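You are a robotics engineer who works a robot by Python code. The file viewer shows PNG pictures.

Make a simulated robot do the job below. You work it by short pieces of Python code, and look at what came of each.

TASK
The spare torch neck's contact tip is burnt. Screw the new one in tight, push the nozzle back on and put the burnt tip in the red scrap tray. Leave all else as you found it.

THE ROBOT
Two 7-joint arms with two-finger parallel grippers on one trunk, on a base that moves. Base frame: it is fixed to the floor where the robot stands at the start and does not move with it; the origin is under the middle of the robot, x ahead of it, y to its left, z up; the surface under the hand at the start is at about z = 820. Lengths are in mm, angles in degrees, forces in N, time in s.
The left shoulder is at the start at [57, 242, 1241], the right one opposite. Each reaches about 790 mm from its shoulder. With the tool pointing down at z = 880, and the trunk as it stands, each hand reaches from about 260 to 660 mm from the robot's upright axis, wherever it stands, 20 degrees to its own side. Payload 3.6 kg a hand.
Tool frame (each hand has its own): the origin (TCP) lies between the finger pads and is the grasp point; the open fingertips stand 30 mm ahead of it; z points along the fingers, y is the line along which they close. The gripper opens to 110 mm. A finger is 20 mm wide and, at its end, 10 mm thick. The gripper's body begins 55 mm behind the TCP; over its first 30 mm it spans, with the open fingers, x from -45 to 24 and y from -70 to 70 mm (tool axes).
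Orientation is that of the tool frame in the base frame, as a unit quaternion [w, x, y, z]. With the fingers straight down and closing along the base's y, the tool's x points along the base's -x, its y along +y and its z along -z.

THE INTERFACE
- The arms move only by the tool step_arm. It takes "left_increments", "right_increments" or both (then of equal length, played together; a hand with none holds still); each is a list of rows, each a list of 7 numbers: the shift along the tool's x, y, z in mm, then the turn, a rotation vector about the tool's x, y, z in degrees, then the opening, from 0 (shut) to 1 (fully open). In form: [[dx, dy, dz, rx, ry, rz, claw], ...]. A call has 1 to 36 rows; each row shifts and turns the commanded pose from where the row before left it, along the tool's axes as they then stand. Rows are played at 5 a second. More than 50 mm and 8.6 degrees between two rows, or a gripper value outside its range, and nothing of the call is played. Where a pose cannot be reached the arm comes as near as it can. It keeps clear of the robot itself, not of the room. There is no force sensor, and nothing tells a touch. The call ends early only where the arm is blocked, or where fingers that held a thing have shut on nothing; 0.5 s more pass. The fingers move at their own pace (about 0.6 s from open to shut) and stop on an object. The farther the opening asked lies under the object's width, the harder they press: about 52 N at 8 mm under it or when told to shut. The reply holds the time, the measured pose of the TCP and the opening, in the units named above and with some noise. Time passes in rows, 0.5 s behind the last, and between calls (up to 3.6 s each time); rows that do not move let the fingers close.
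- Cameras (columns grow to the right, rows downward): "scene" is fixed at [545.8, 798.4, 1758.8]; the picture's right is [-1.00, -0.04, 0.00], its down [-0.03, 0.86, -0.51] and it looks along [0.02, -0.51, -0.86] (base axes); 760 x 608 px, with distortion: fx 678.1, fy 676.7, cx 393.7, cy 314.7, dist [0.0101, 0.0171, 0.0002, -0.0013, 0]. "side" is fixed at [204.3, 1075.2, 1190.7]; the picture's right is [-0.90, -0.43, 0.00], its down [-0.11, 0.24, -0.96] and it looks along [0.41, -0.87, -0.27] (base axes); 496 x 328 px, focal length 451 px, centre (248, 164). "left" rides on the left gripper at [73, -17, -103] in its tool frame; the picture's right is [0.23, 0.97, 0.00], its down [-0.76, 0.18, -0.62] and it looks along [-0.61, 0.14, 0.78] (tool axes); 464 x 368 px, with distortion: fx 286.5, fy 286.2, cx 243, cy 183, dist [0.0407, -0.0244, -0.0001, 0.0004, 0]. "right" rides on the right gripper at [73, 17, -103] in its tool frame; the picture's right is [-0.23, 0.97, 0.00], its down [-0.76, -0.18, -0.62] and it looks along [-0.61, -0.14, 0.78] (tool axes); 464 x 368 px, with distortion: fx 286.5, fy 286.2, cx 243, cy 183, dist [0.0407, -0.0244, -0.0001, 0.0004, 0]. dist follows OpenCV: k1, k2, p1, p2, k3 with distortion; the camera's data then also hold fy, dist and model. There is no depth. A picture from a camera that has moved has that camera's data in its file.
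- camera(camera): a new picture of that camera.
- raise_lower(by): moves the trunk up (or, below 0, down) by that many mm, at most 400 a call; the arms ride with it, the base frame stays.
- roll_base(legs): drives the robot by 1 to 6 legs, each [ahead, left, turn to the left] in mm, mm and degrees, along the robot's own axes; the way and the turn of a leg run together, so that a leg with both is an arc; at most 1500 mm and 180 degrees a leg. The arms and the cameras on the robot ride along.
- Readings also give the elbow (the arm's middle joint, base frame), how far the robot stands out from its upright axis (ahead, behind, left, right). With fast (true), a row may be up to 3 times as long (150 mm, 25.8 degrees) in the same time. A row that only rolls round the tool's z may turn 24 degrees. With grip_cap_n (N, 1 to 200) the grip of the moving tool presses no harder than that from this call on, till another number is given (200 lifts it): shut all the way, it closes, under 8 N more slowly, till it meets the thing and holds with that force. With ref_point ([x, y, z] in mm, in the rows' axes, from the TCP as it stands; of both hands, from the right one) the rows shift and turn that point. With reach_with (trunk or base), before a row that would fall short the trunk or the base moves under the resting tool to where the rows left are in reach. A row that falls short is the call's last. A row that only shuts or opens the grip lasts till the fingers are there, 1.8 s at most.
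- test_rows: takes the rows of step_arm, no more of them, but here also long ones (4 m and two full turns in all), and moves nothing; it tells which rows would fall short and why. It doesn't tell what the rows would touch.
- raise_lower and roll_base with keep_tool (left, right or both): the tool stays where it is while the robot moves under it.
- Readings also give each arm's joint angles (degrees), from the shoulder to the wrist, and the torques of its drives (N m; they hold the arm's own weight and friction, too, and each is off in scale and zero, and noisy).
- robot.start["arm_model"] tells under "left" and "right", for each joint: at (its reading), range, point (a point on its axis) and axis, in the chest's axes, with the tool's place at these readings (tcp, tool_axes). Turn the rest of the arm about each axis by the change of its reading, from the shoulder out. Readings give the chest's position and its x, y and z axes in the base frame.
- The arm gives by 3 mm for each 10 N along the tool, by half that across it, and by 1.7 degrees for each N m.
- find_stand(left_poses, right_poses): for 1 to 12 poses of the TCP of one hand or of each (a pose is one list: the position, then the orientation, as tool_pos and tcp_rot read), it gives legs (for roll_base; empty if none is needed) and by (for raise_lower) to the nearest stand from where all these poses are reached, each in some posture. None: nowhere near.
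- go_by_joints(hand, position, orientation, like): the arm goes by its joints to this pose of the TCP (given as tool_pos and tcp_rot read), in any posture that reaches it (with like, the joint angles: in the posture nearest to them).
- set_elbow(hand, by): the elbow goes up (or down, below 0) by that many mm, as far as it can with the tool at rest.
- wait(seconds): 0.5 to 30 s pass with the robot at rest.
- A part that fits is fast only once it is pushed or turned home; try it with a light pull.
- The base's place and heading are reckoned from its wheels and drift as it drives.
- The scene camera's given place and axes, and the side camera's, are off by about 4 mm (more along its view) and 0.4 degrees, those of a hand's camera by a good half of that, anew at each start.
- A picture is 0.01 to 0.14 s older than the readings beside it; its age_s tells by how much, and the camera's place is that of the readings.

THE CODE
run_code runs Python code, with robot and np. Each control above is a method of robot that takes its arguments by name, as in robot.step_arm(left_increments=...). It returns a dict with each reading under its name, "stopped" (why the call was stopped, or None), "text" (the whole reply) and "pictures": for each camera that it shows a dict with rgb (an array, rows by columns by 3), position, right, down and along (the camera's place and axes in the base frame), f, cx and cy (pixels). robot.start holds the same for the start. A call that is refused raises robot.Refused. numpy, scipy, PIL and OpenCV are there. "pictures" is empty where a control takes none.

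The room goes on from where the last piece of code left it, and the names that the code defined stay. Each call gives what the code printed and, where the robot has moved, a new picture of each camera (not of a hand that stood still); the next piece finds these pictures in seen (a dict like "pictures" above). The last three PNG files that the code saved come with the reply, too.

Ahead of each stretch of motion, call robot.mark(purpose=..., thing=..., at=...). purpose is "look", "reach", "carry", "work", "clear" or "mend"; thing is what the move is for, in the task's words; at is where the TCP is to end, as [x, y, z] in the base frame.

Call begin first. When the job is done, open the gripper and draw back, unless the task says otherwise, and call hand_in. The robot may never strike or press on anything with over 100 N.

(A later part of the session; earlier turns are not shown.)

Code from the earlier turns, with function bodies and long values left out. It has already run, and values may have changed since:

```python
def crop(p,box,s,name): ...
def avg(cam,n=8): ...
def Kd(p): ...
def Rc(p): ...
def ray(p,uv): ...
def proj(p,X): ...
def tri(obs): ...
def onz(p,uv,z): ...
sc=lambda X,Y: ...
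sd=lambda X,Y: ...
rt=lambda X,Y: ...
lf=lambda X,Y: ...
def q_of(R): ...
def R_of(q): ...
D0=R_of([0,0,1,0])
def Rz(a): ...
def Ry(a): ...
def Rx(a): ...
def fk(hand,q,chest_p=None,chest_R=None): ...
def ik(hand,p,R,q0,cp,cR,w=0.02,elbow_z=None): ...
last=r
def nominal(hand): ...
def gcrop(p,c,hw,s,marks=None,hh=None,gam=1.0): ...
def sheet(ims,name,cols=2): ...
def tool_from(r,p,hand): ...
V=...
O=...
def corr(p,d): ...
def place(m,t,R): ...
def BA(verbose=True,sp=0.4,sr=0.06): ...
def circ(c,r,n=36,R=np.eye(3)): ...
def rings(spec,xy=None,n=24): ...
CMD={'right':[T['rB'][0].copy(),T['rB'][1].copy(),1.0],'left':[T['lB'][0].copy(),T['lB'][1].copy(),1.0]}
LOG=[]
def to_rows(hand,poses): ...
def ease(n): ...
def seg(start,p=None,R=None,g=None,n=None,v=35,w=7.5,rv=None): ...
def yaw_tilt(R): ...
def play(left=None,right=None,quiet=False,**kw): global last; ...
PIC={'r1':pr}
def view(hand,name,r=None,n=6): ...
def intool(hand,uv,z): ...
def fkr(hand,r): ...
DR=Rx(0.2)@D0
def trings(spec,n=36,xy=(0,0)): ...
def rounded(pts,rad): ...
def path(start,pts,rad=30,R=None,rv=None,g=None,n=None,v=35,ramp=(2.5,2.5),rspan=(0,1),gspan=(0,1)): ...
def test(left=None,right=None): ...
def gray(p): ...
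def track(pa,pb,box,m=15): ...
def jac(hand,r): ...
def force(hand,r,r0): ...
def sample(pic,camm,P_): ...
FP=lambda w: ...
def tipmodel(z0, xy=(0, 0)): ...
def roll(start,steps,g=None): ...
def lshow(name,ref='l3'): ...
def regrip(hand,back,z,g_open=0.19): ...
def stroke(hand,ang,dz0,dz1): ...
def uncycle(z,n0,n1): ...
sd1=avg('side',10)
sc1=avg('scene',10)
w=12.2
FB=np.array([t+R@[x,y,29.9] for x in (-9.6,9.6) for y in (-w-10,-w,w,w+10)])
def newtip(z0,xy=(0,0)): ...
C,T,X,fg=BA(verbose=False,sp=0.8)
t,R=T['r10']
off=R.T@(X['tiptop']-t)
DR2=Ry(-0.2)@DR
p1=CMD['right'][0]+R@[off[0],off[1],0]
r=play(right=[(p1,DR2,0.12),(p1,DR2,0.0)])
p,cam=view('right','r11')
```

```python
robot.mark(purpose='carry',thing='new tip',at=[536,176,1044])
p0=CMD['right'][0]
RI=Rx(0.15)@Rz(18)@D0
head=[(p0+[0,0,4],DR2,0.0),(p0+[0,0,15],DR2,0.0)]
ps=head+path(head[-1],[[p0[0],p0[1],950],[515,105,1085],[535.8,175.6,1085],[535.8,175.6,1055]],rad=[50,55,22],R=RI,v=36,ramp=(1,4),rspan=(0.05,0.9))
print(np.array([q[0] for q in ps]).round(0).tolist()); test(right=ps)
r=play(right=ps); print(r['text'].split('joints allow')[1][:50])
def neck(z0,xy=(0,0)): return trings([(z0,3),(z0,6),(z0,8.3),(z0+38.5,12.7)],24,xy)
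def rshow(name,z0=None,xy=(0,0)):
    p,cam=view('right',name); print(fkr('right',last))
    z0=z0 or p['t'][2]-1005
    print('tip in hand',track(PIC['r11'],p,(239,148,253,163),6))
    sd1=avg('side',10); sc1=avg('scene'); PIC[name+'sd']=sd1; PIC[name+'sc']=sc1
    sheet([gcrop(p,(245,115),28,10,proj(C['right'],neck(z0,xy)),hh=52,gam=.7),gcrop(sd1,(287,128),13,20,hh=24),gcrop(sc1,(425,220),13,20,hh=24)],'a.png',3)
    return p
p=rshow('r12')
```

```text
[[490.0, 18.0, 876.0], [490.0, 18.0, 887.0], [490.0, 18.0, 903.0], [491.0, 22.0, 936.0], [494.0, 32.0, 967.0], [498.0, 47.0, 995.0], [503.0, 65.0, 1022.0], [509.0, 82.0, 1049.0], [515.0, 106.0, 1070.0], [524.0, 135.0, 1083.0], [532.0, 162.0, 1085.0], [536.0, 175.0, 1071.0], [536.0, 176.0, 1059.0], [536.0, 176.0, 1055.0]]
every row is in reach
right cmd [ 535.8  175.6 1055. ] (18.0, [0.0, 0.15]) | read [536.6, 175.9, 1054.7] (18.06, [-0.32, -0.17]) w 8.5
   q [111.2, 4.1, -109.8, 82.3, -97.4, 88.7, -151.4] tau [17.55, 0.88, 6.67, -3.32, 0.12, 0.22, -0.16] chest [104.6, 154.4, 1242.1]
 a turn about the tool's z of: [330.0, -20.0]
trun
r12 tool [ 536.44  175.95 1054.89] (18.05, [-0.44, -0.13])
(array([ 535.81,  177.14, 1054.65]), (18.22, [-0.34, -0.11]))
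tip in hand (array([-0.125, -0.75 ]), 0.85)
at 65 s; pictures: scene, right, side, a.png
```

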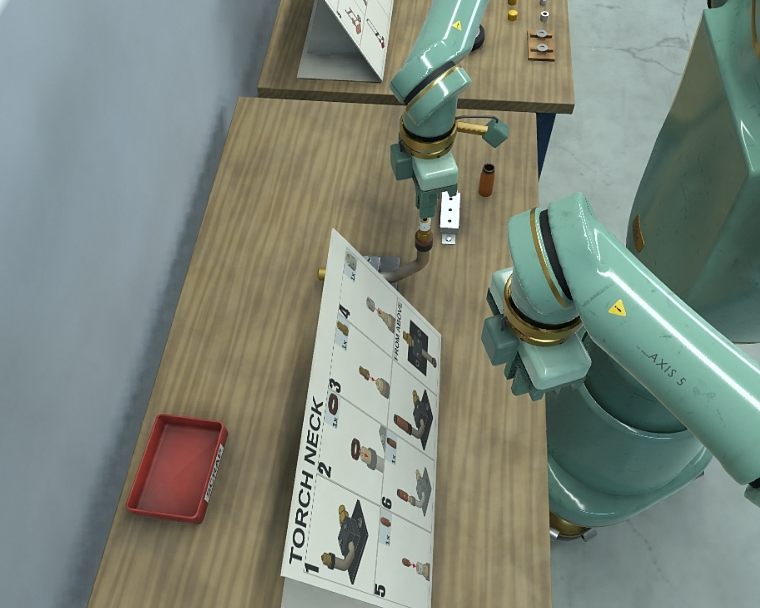

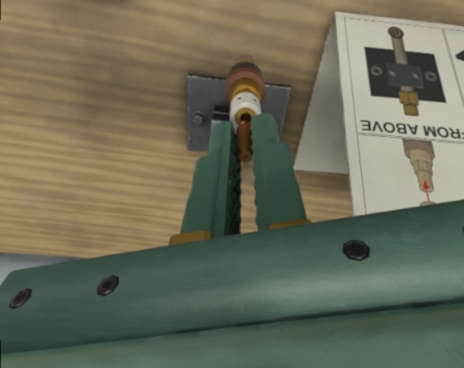

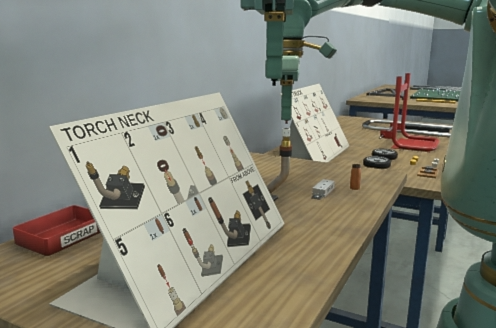

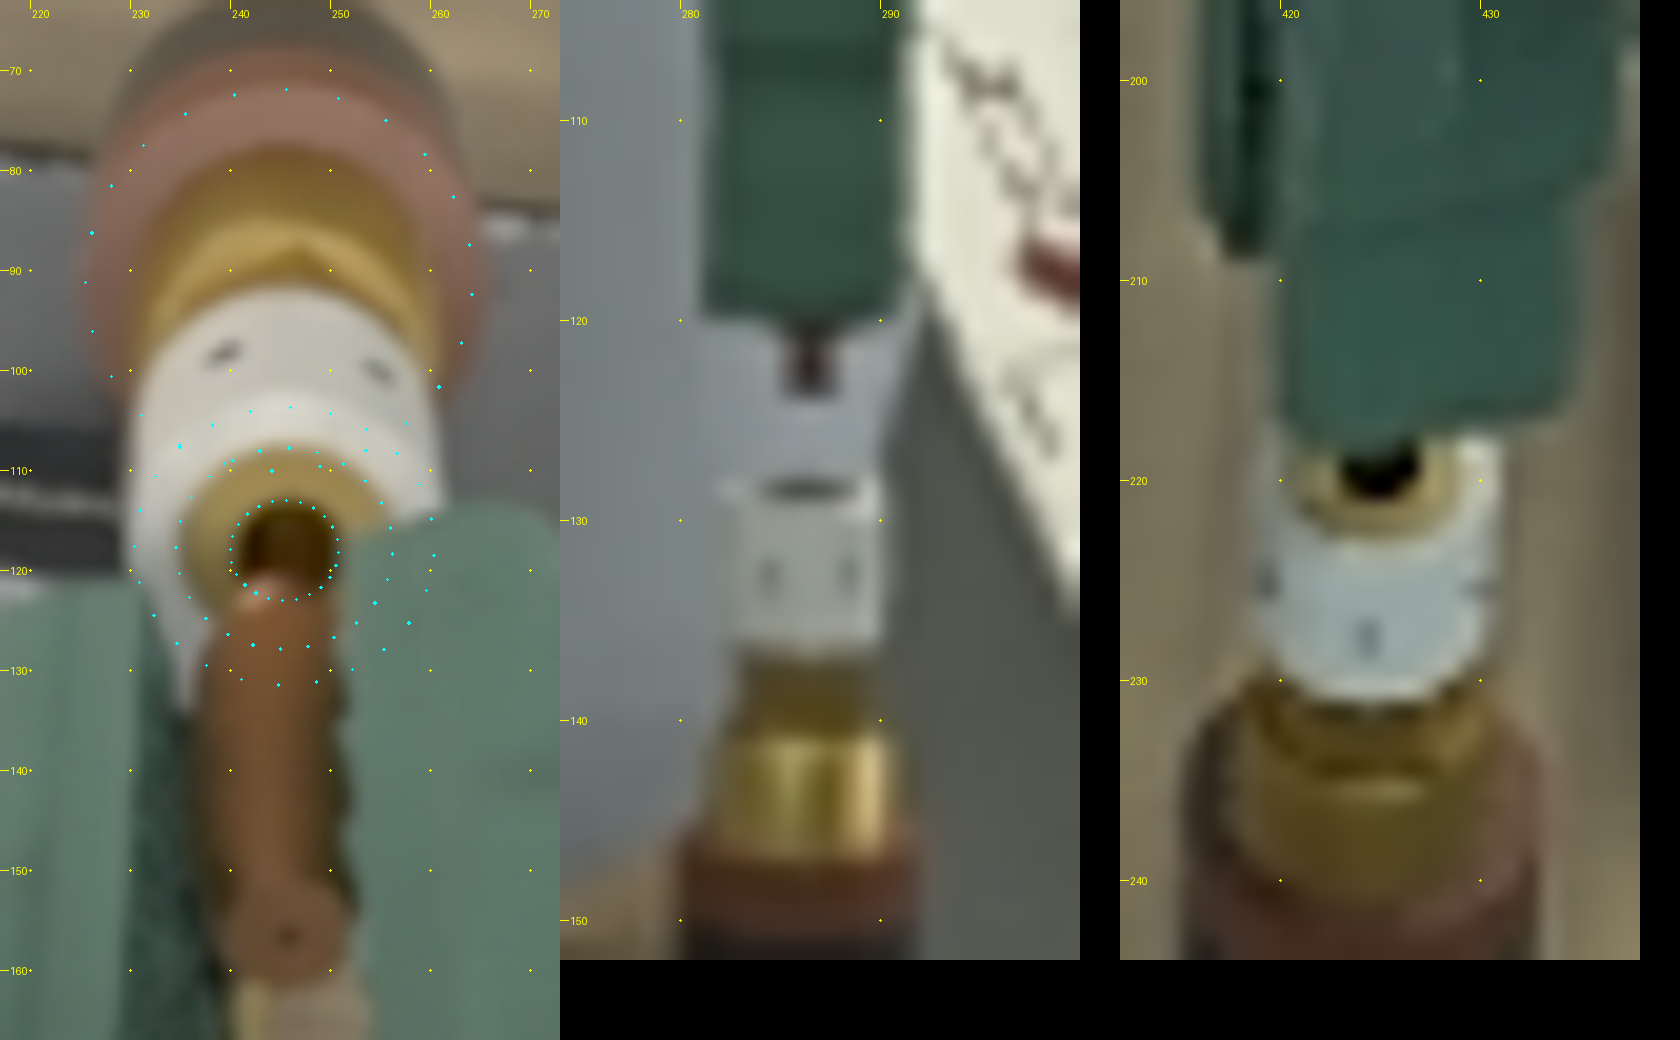

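```python
RI=Ry(-0.15)@RI
p0=CMD['right'][0]
r=play(right=seg(CMD['right'],p0+[-0.2,0.35,-8],R=RI,n=3))
p=rshow('r13')
```

```text
right cmd [ 535.6   175.95 1047.  ] (18.0, [0.15, 0.15]) | read [535.2, 177.0, 1047.0] (18.17, [0.02, -0.11]) w 8.5
   q [110.5, 4.2, -110.2, 82.9, -98.2, 87.5, -150.1] tau [17.05, 1.34, 6.92, -3.07, 0.07, 0.12, -0.16] chest [104.6, 154.3, 1242.1]
r13 tool [ 535.47  176.28 1047.44] (18.15, [0.08, -0.11])
(array([ 535.68,  176.73, 1046.77]), (18.09, [0.17, -0.06]))
tip in hand (array([ 0.   , -0.125]), 0.859)
at 66 s; pictures: scene, right, side, a.png
```

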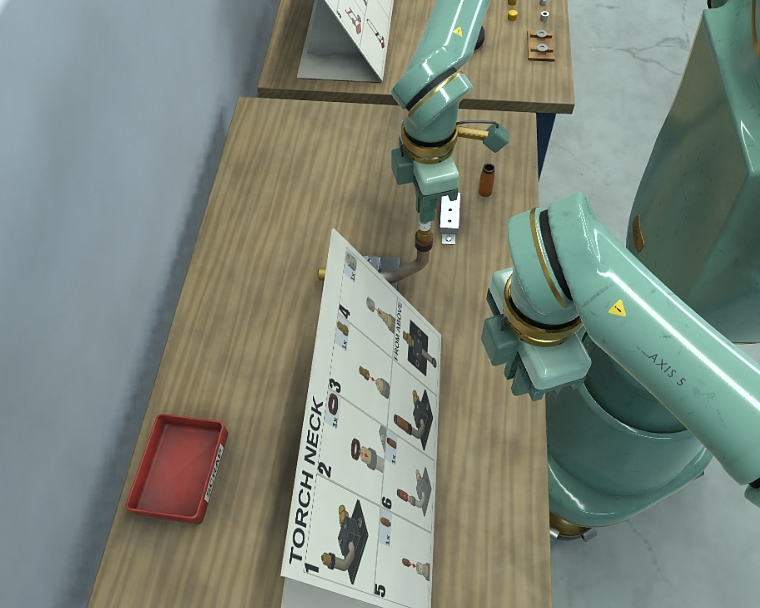

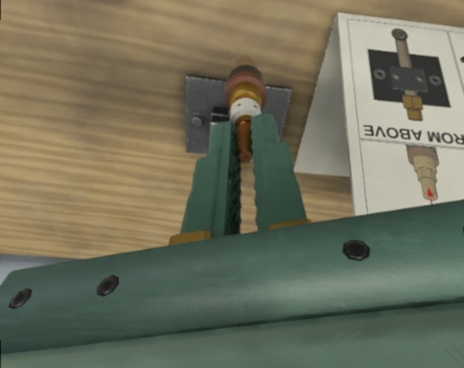

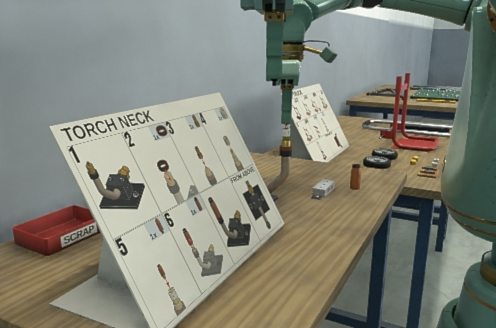

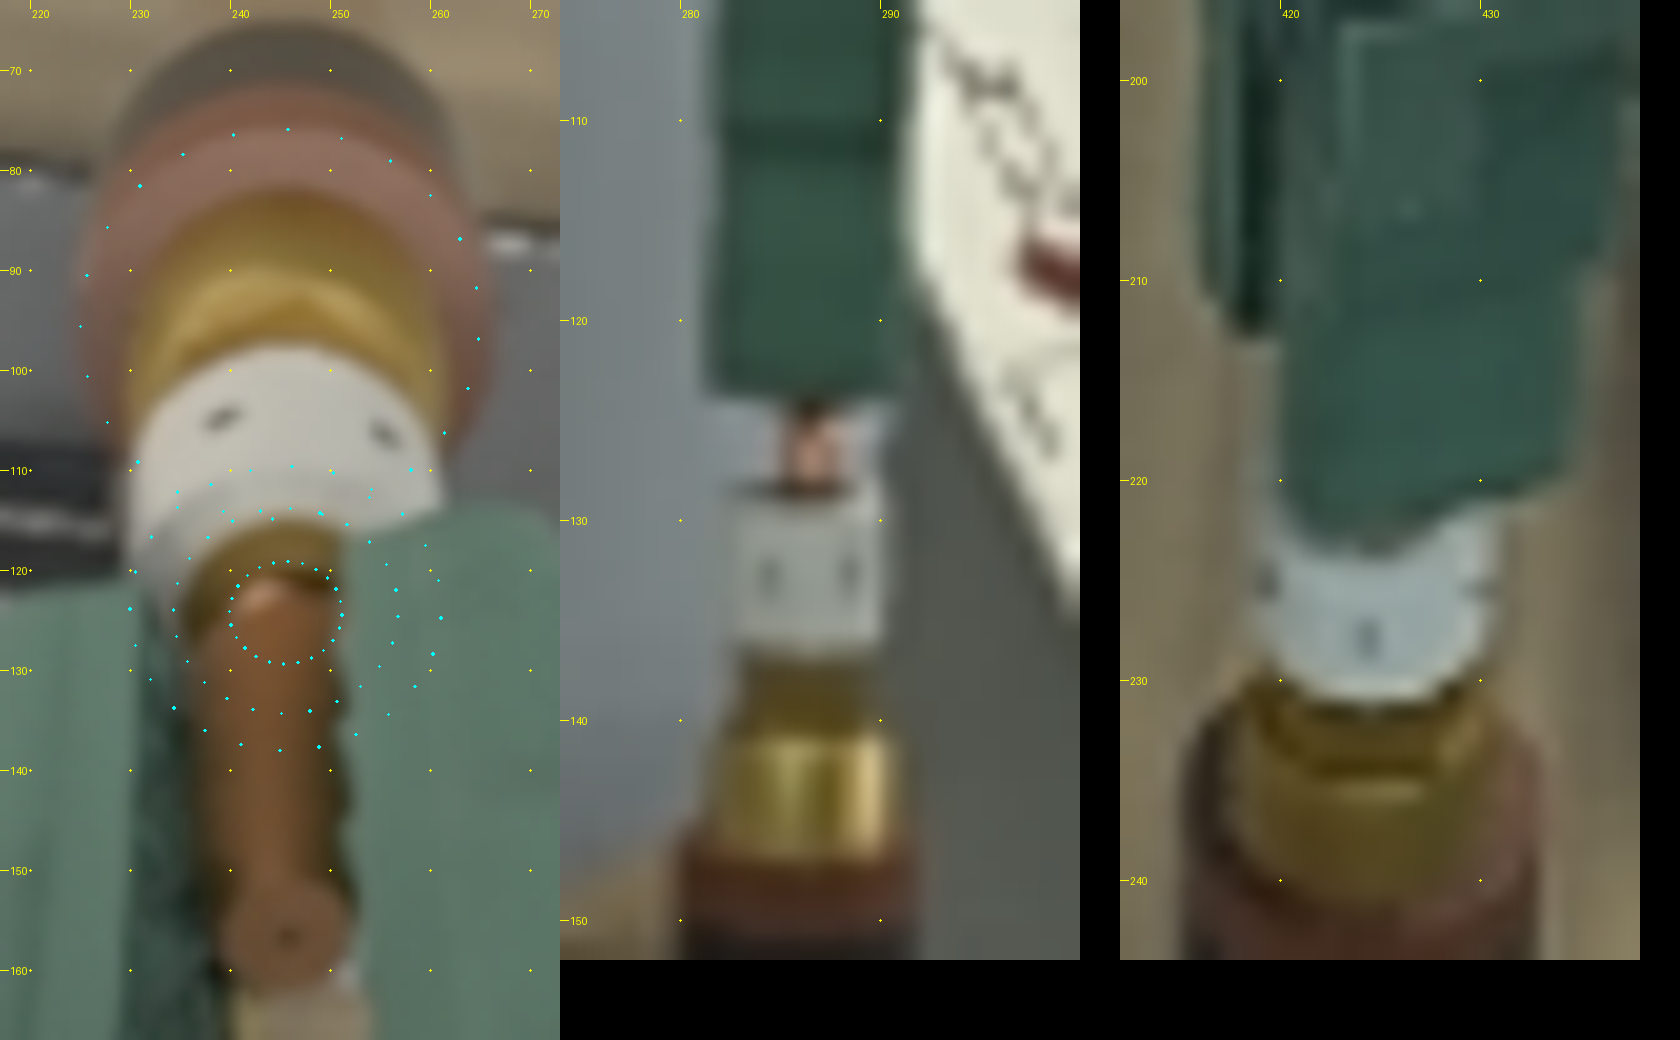

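```python
robot.mark(purpose='work',thing='new tip',at=[536,176,1040])
p0=CMD['right'][0]
r=play(right=[(p0+[0,0.25,-1.5],RI,0.0),(p0+[0,0.25,-3.5],RI,0.0),(p0+[0,0.25,-5],RI,0.0)])
p=rshow('r14',38.5); print('neck moved',track(PIC['r13'],p,(232,92,260,110),8),force('right',r,LOG[-2][0]))
```

```text
right cmd [ 535.6  176.2 1042. ] (18.0, [0.15, 0.15]) | read [536.8, 177.1, 1042.4] (17.95, [0.13, -0.1]) w 8.5
   q [110.1, 4.0, -110.4, 82.9, -98.5, 87.1, -149.7] tau [16.42, 0.11, 6.92, -2.59, 0.38, 0.3, -0.17] chest [104.7, 154.2, 1242.1]
r14 tool [ 536.29  176.74 1042.74] (18.03, [0.18, -0.12])
(array([ 535.28,  177.53, 1042.67]), (18.12, [0.26, -0.13]))
tip in hand (array([ 0.125, -0.125]), 0.819)
neck moved (array([-0.5,  2. ]), 0.994) [-1.8  0.7 -0.8]
at 67 s; pictures: scene, right, side, a.png
```

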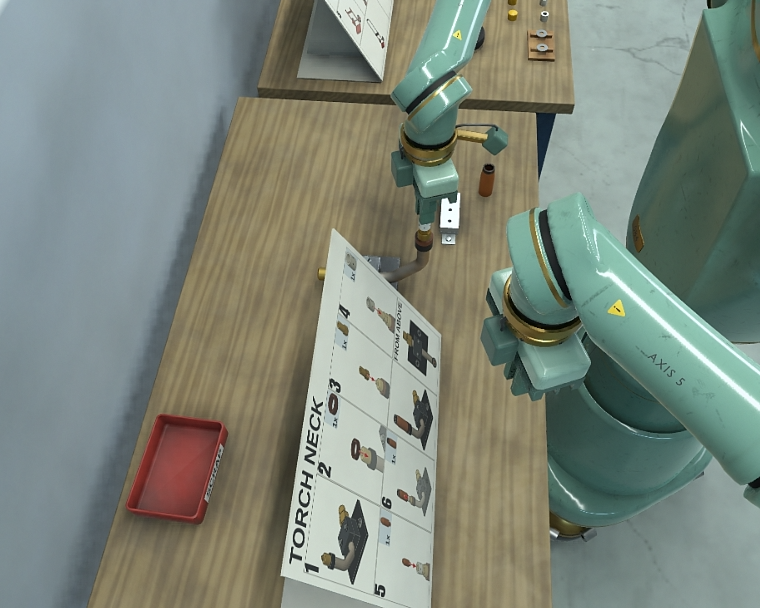

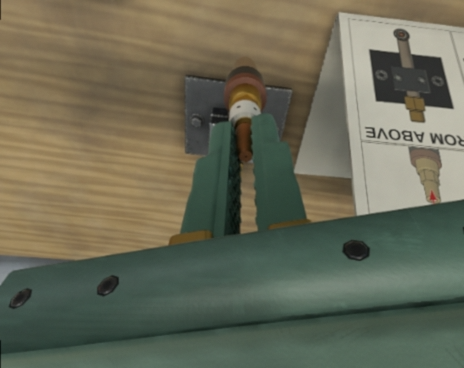

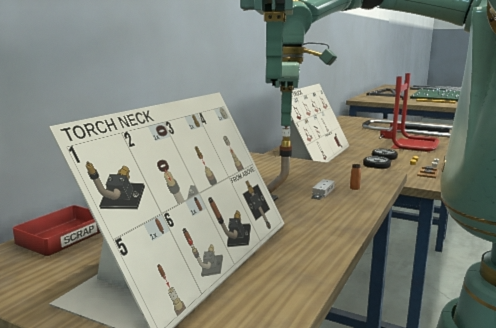

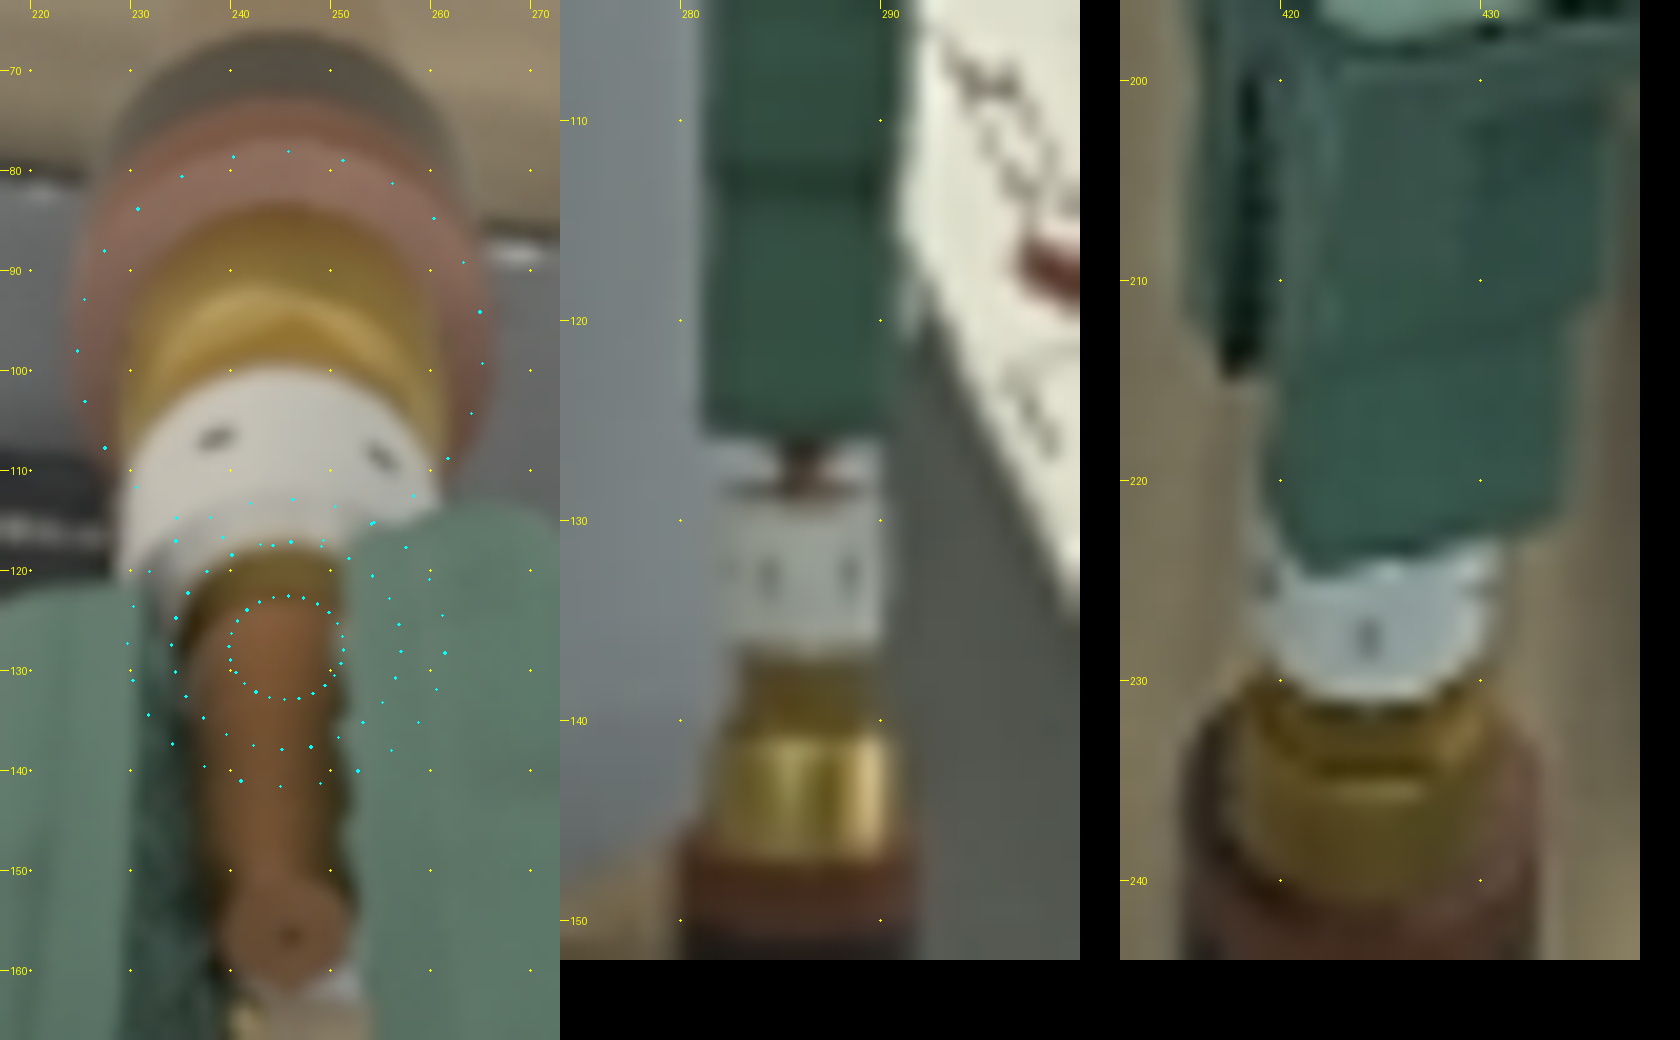

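```python
ps=stroke('right',318,-1.8,-0.6)
ps=[(q+[-0.2,0,0],R_,g_) for q,R_,g_ in ps]
test(right=ps)
r=play(right=ps); print(r['text'].split('joints allow')[1][:50],r['right_elbow'])
p=rshow('r15',37.5); print('neck moved',track(PIC['r14'],p,(232,75,260,104),8),force('right',r,LOG[-2][0]))
```

```text
every row is in reach
right cmd [ 535.4  176.2 1039.6] (60.0, [0.15, 0.15]) | read [535.6, 177.2, 1041.8] (59.75, [0.1, 0.06]) w 7.8
   q [94.6, 6.9, -90.2, 83.0, -126.1, 108.6, 161.3] tau [14.72, 0.67, 5.79, -1.14, 0.25, 0.69, -0.16] chest [104.8, 154.8, 1244.4]
 a turn about the tool's z of: [30.0, -340.0]
trun [434.5, -94.7, 1236.1]
r15 tool [ 535.59  176.96 1042.17] (59.82, [0.09, 0.06])
(array([ 534.88,  177.56, 1042.64]), (59.97, [0.1, 0.11]))
tip in hand (array([ 0.   , -1.125]), 0.753)
neck moved (array([0.875, 0.25 ]), 0.868) [-1.1 -1.9 -2.9]
at 70 s; pictures: scene, right, side, a.png
```

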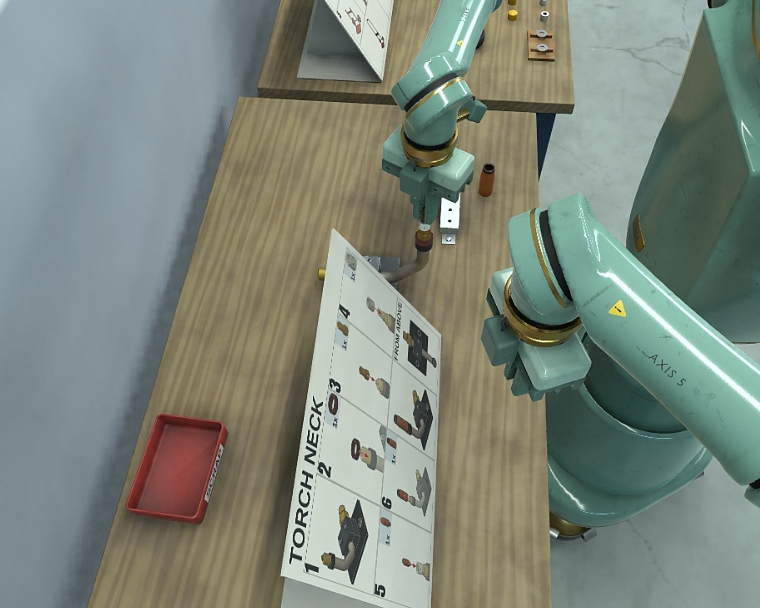

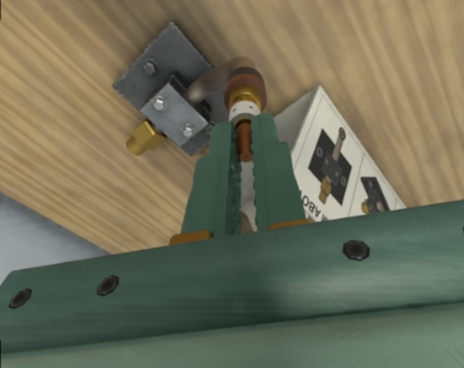

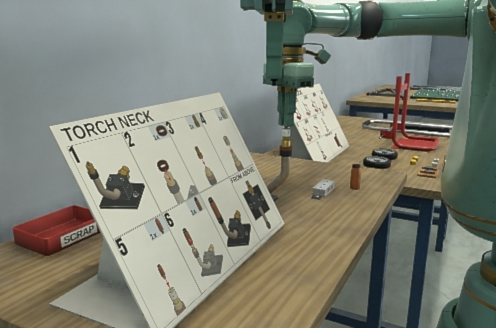

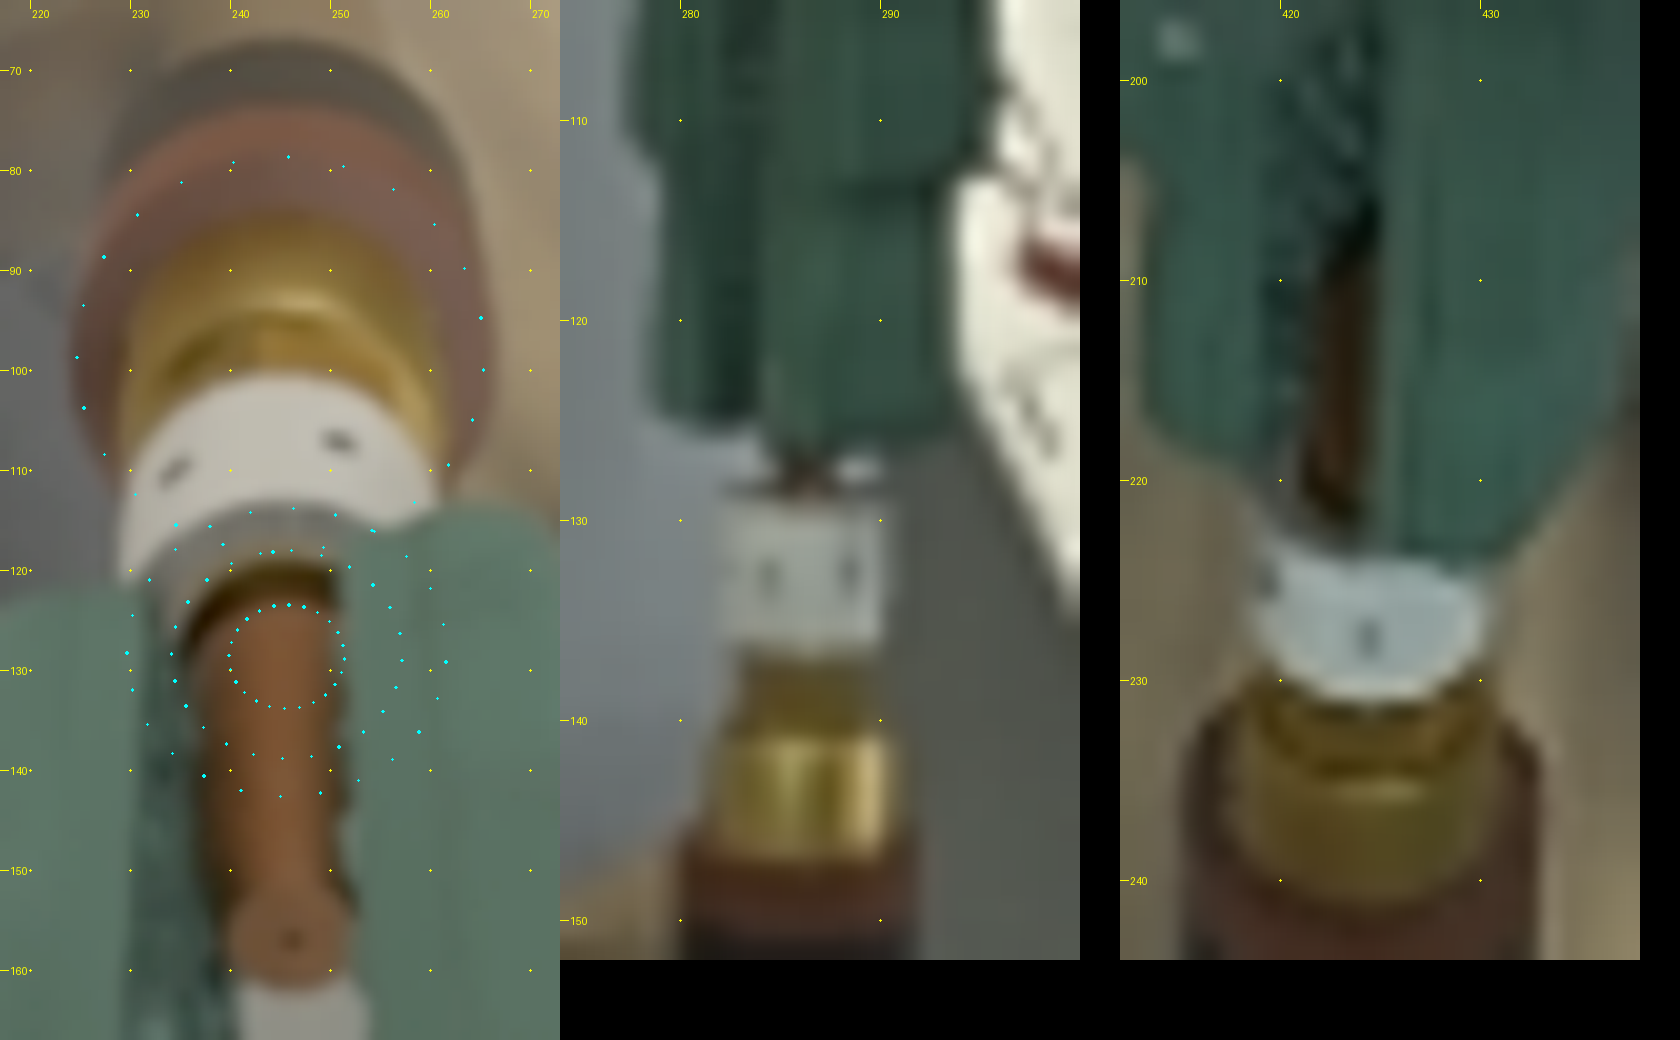

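```python
p0,R0,g=CMD['right']
r=play(right=[(np.array([p0[0],p0[1],1044.8]),R0,0.0)])
p=rshow('r16',37.5); print('neck moved',track(PIC['r15'],p,(232,75,260,112),8),force('right',r,LOG[-2][0]))
```

```text
right cmd [ 535.4  176.2 1044.8] (60.0, [0.15, 0.15]) | read [535.6, 177.3, 1041.9] (59.75, [0.0, 0.0]) w 7.9
   q [94.7, 7.0, -90.1, 83.1, -126.1, 108.7, 161.3] tau [21.05, 0.94, 9.37, -1.2, 0.22, 0.74, -0.16] chest [106.2, 155.9, 1243.9]
r16 tool [ 535.61  176.99 1042.31] (59.82, [-0.0, 0.02])
(array([ 535.05,  177.16, 1043.4 ]), (59.91, [0.15, 0.15]))
tip in hand (array([ 0., -1.]), 0.747)
neck moved (array([-0.25,  0.  ]), 0.999) [ 0.1 -0.9 13.7]
at 70 s; pictures: scene, side, a.png
```

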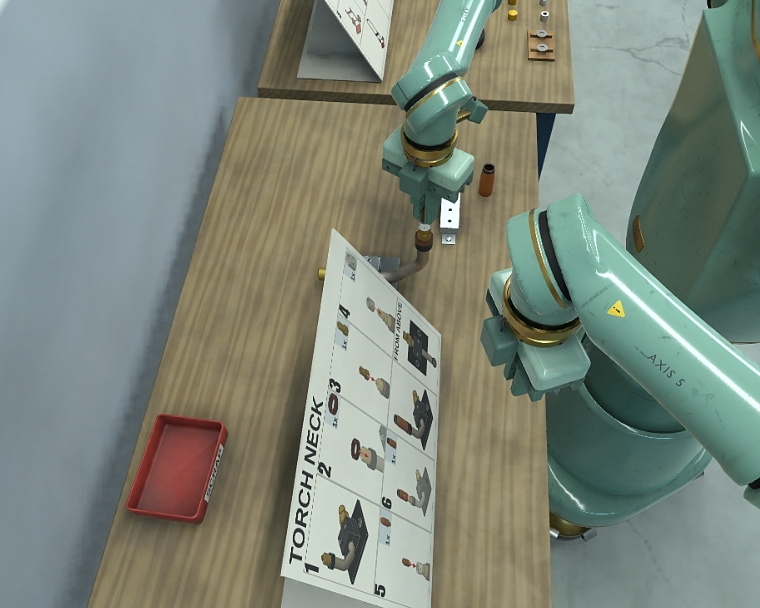

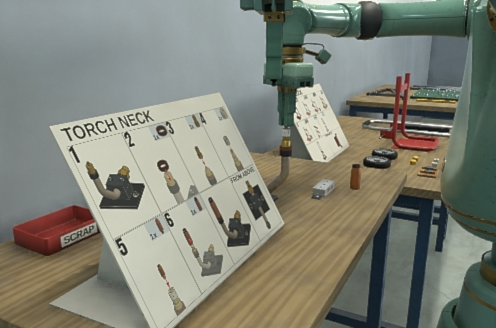

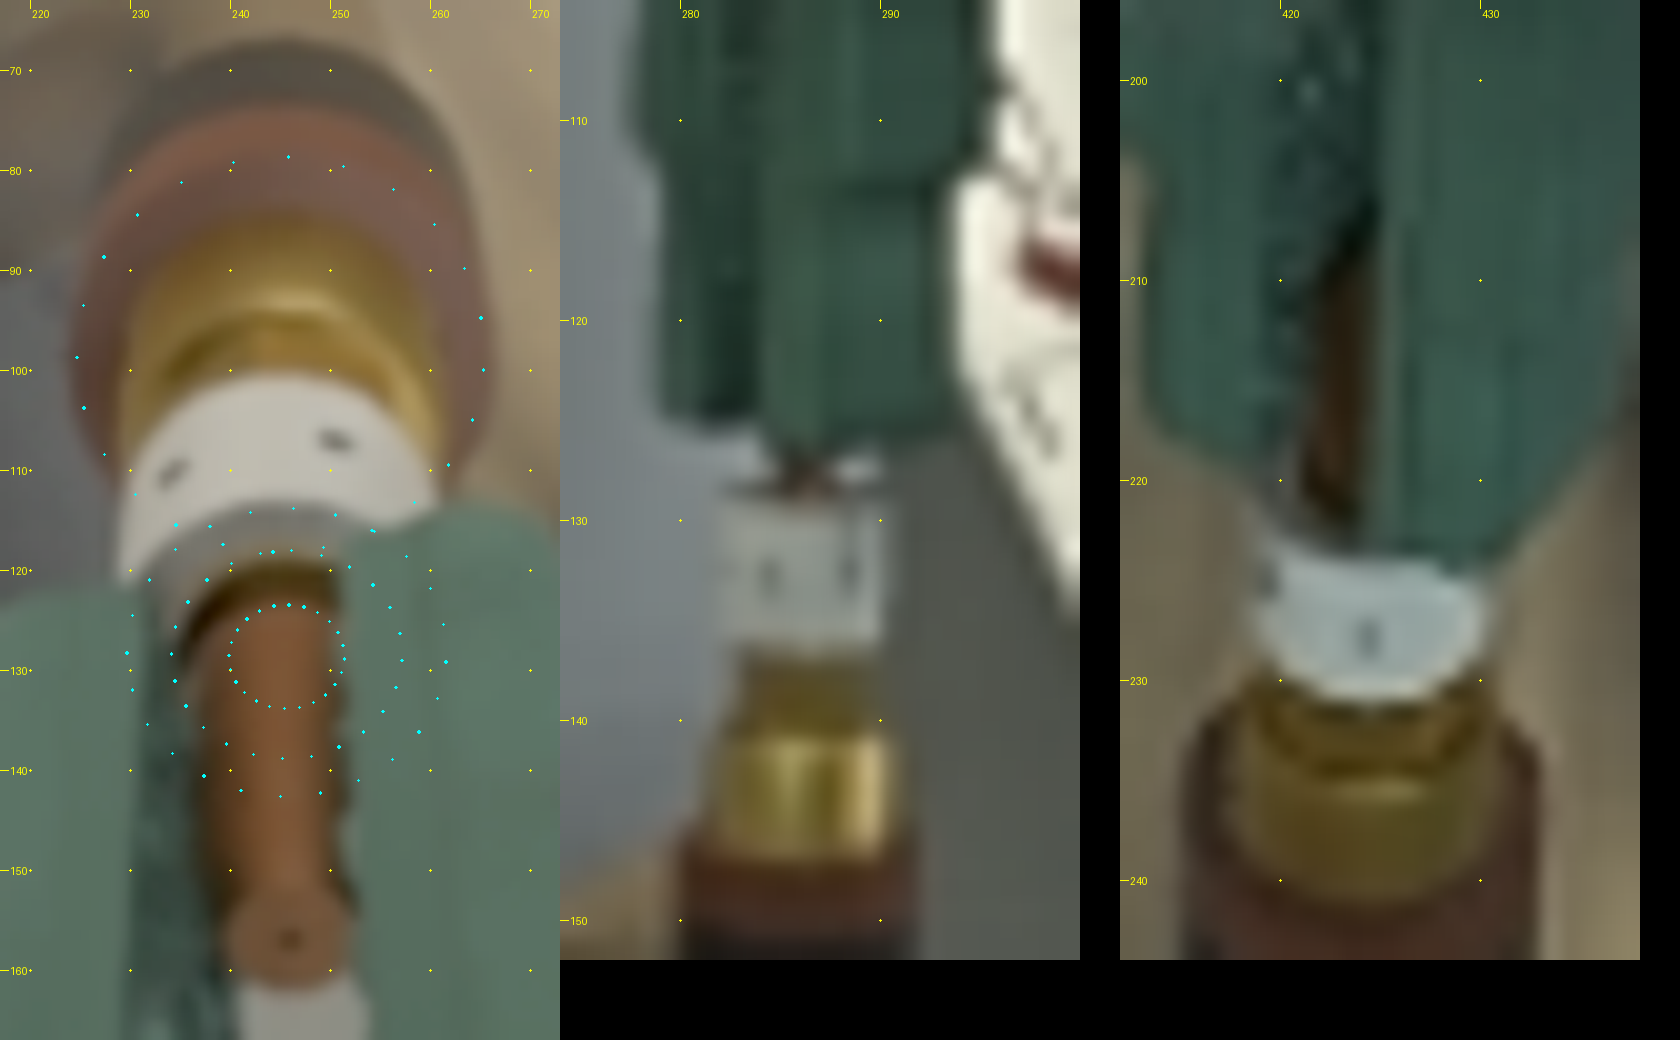

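```python
ps=regrip('right',-320,1040.5)
ps=[(q+[0,-0.3,0],R_,g_) for q,R_,g_ in ps]
r=play(right=ps)
p=rshow('r17',36)
import shutil; shutil.copy('a.png','b.png')
if not r['stopped'] and r['right_width']>6:
    r=play(right=stroke('right',330,-1.2,-0.4))
    p=rshow('r18',35)
```

```text
right cmd [ 535.4  175.9 1040.5] (20.0, [0.15, 0.15]) | read [534.0, 176.2, 1040.3] (20.15, [0.19, 0.27]) w 8.3
   q [110.6, 4.1, -111.6, 83.3, -96.8, 85.3, -151.3] tau [17.39, 1.13, 7.01, -3.1, 0.11, 0.22, -0.11] chest [105.0, 154.7, 1242.5]
r17 tool [ 535.15  176.44 1040.47] (20.18, [0.13, 0.28])
(array([ 534.5 ,  176.41, 1040.2 ]), (20.09, [0.01, 0.28]))
tip in hand (array([0.375, 2.75 ]), 0.785)
right cmd [ 535.4  175.9 1038.9] (50.0, [0.15, 0.15]) | read [535.8, 174.9, 1040.6] (49.8, [-0.01, -0.26]) w 8.1
   q [93.7, 6.9, -89.0, 83.0, -128.0, 110.4, 170.4] tau [16.91, -0.74, 6.66, -1.08, 0.22, 0.22, -0.21] chest [104.2, 155.2, 1242.2]
r18 tool [ 535.23  175.52 1040.48] (49.8, [-0.02, -0.2])
(array([ 534.61,  176.57, 1040.51]), (49.93, [0.01, -0.17]))
tip in hand (array([0.375, 0.75 ]), 0.723)
at 78 s; pictures: scene, right, side, b.png, a.png
```

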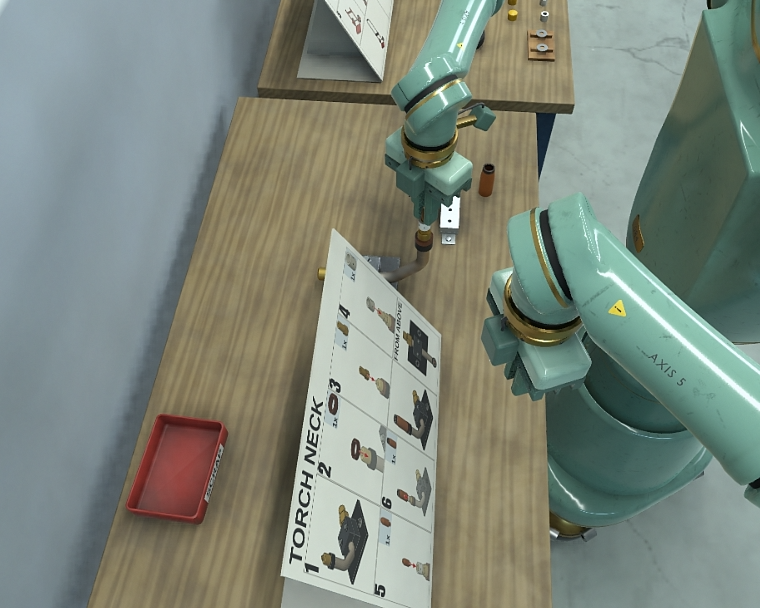

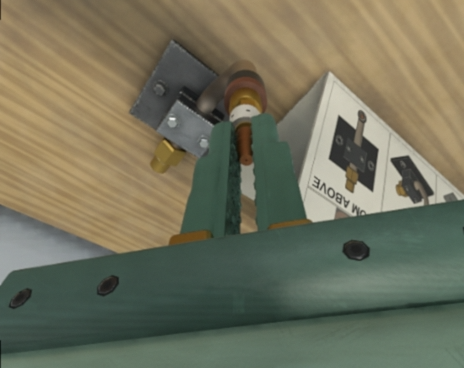

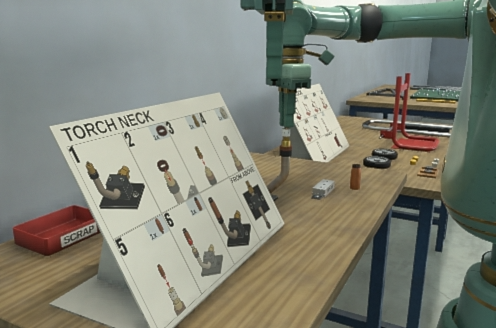

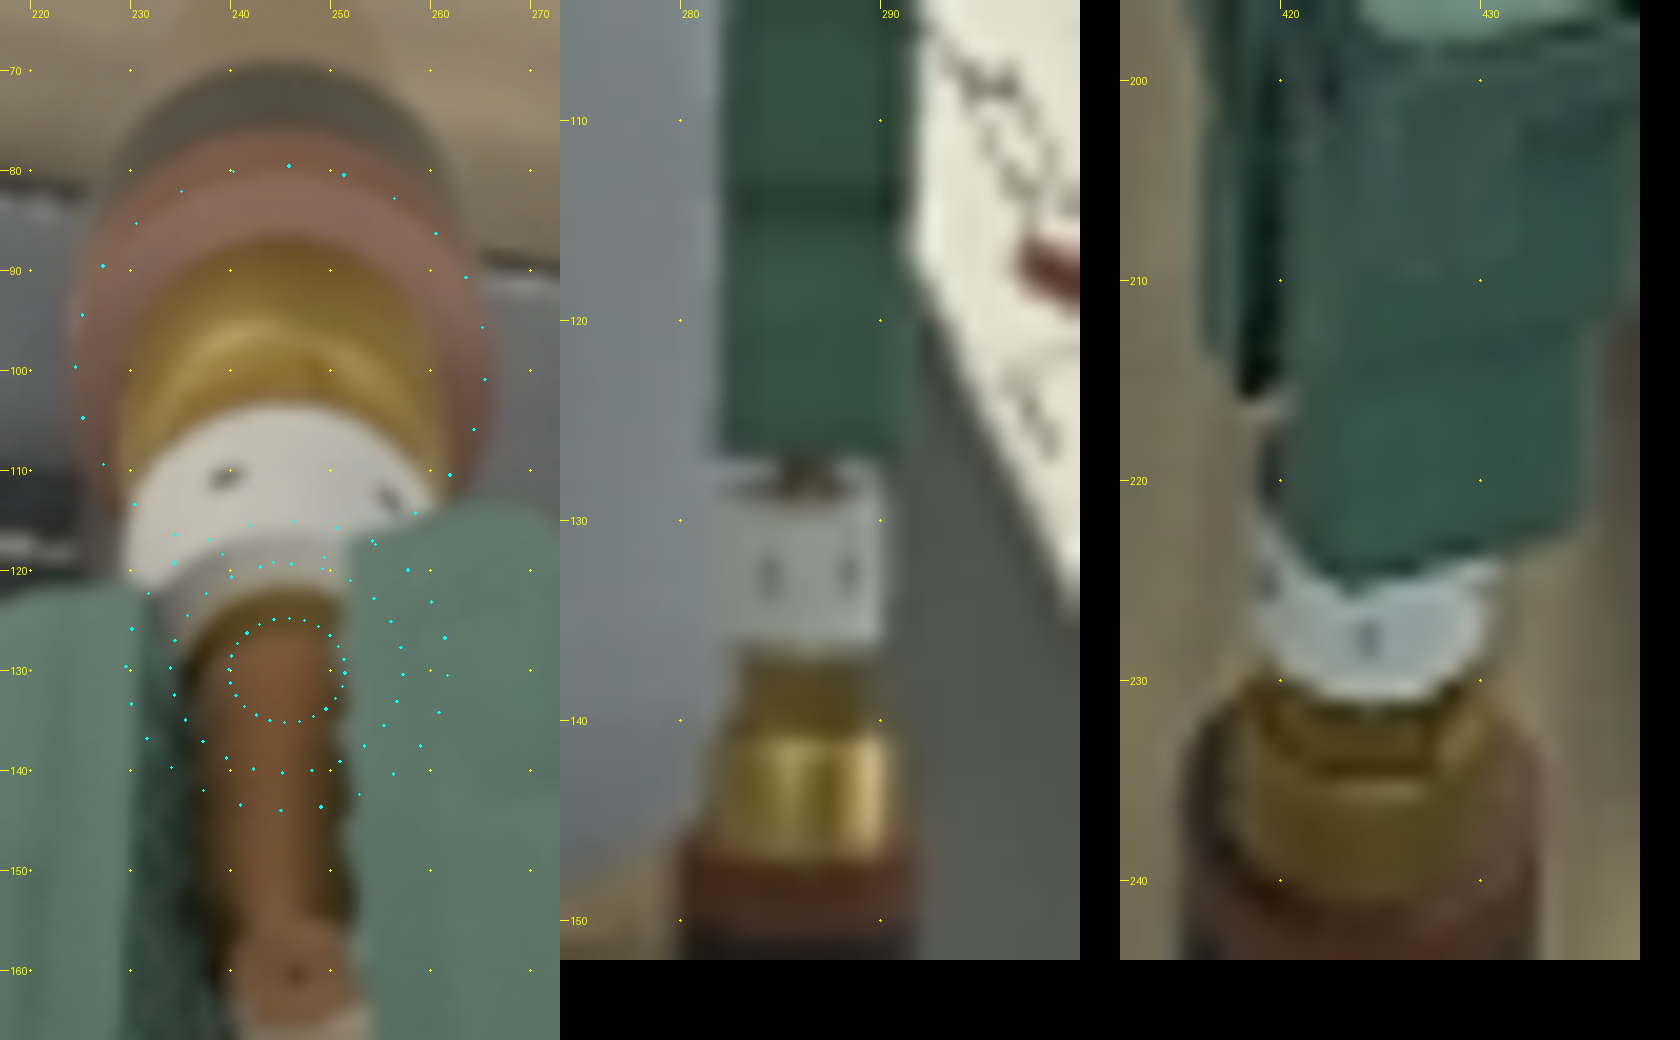

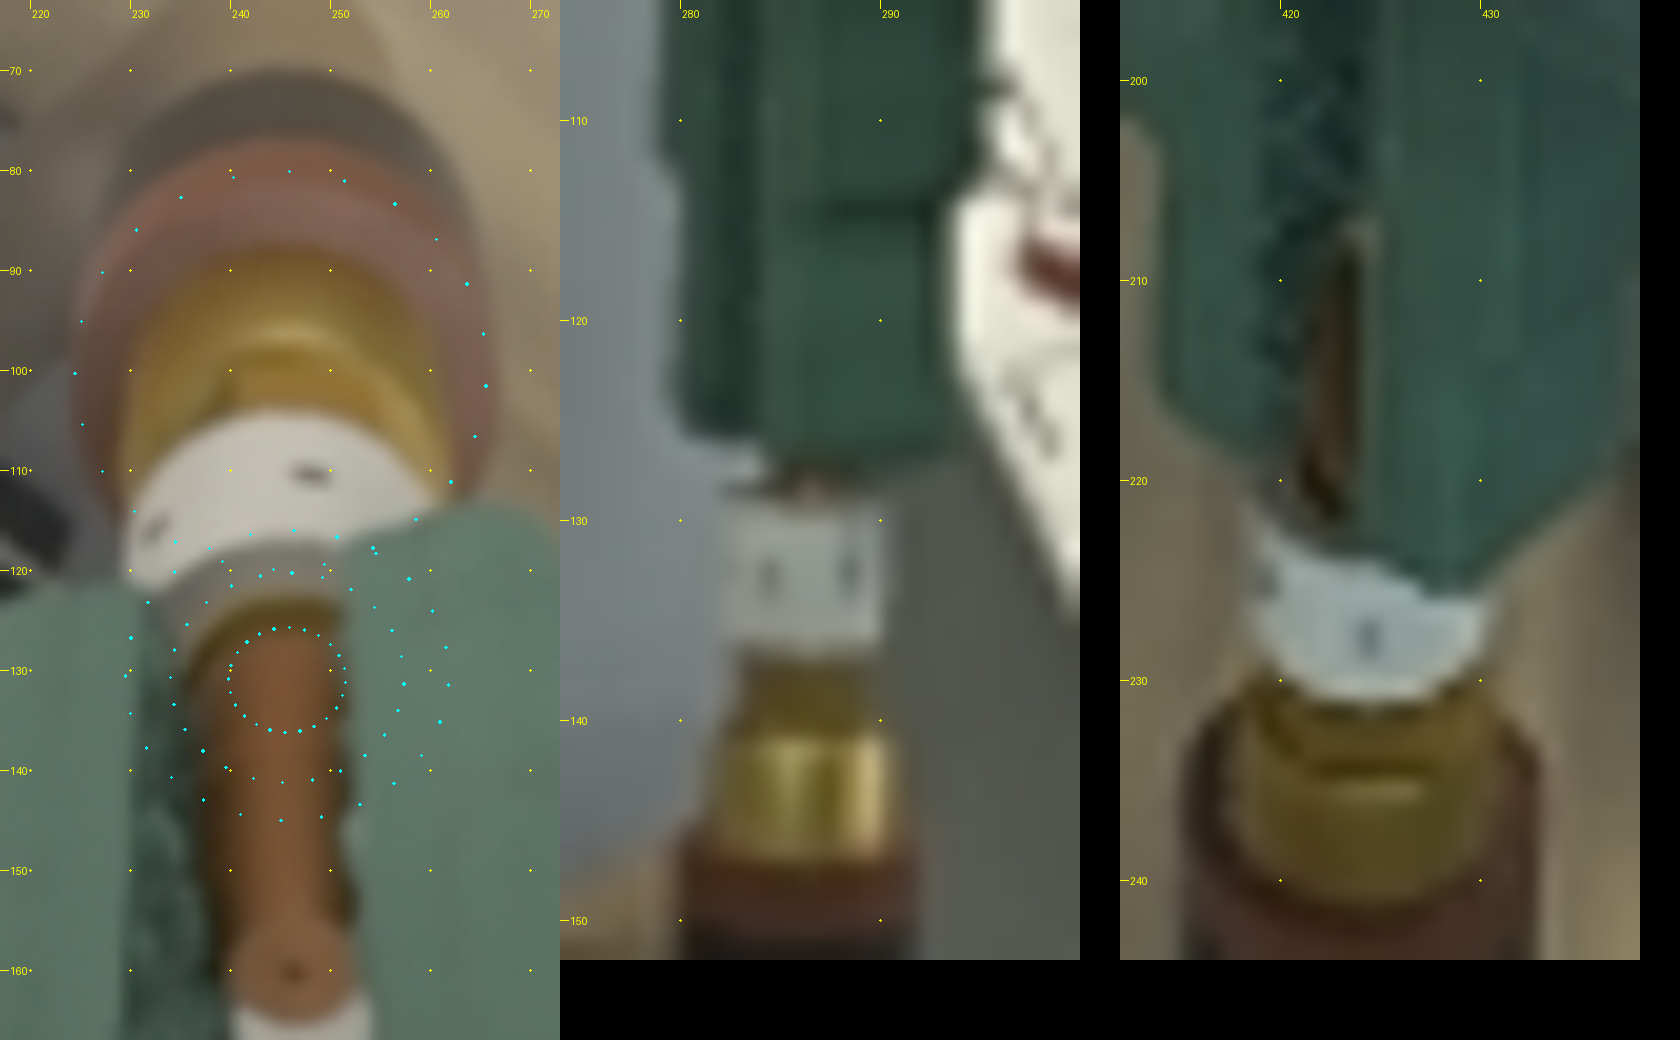

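```python
ps=regrip('right',-334,1040.0)
ps=[(q+[0.7,0.3,0],R_,g_) for q,R_,g_ in ps]
r=play(right=ps)
p=rshow('r19',35.5); shutil.copy('a.png','b.png')
if not r['stopped'] and r['right_width']>6:
    ps=[(q+[-0.3,0,0],R_,g_) for q,R_,g_ in stroke('right',326,-1.2,-0.4)]
    r=play(right=ps)
    p=rshow('r20',34.6)
```

```text
right cmd [ 536.1  176.2 1040. ] (24.0, [0.15, 0.15]) | read [535.2, 175.9, 1041.3] (24.13, [-0.07, 0.34]) w 7.9
   q [110.8, 3.9, -111.6, 82.9, -96.5, 85.5, -155.8] tau [16.76, 0.89, 6.38, -2.95, 0.04, 0.19, -0.12] chest [104.1, 155.2, 1242.2]
r19 tool [ 535.69  176.15 1041.02] (24.15, [-0.09, 0.31])
(array([ 535.34,  177.19, 1041.75]), (24.23, [-0.03, 0.27]))
tip in hand (array([ 0.  , -0.25]), 0.845)
right cmd [ 535.8  176.2 1038.4] (58.0, [0.15, 0.15]) | read [536.2, 176.8, 1040.7] (57.74, [0.06, -0.1]) w 8.4
   q [94.7, 6.8, -90.4, 82.7, -126.0, 108.6, 163.3] tau [15.34, -0.01, 6.64, -1.49, 0.23, 0.35, -0.13] chest [104.4, 155.1, 1242.6]
r20 tool [ 535.85  176.05 1040.33] (57.75, [0.05, -0.1])
(array([ 535.78,  177.17, 1040.45]), (57.77, [0.08, -0.07]))
tip in hand (array([ 0.125, -0.625]), 0.738)
at 86 s; pictures: scene, right, side, b.png, a.png
```

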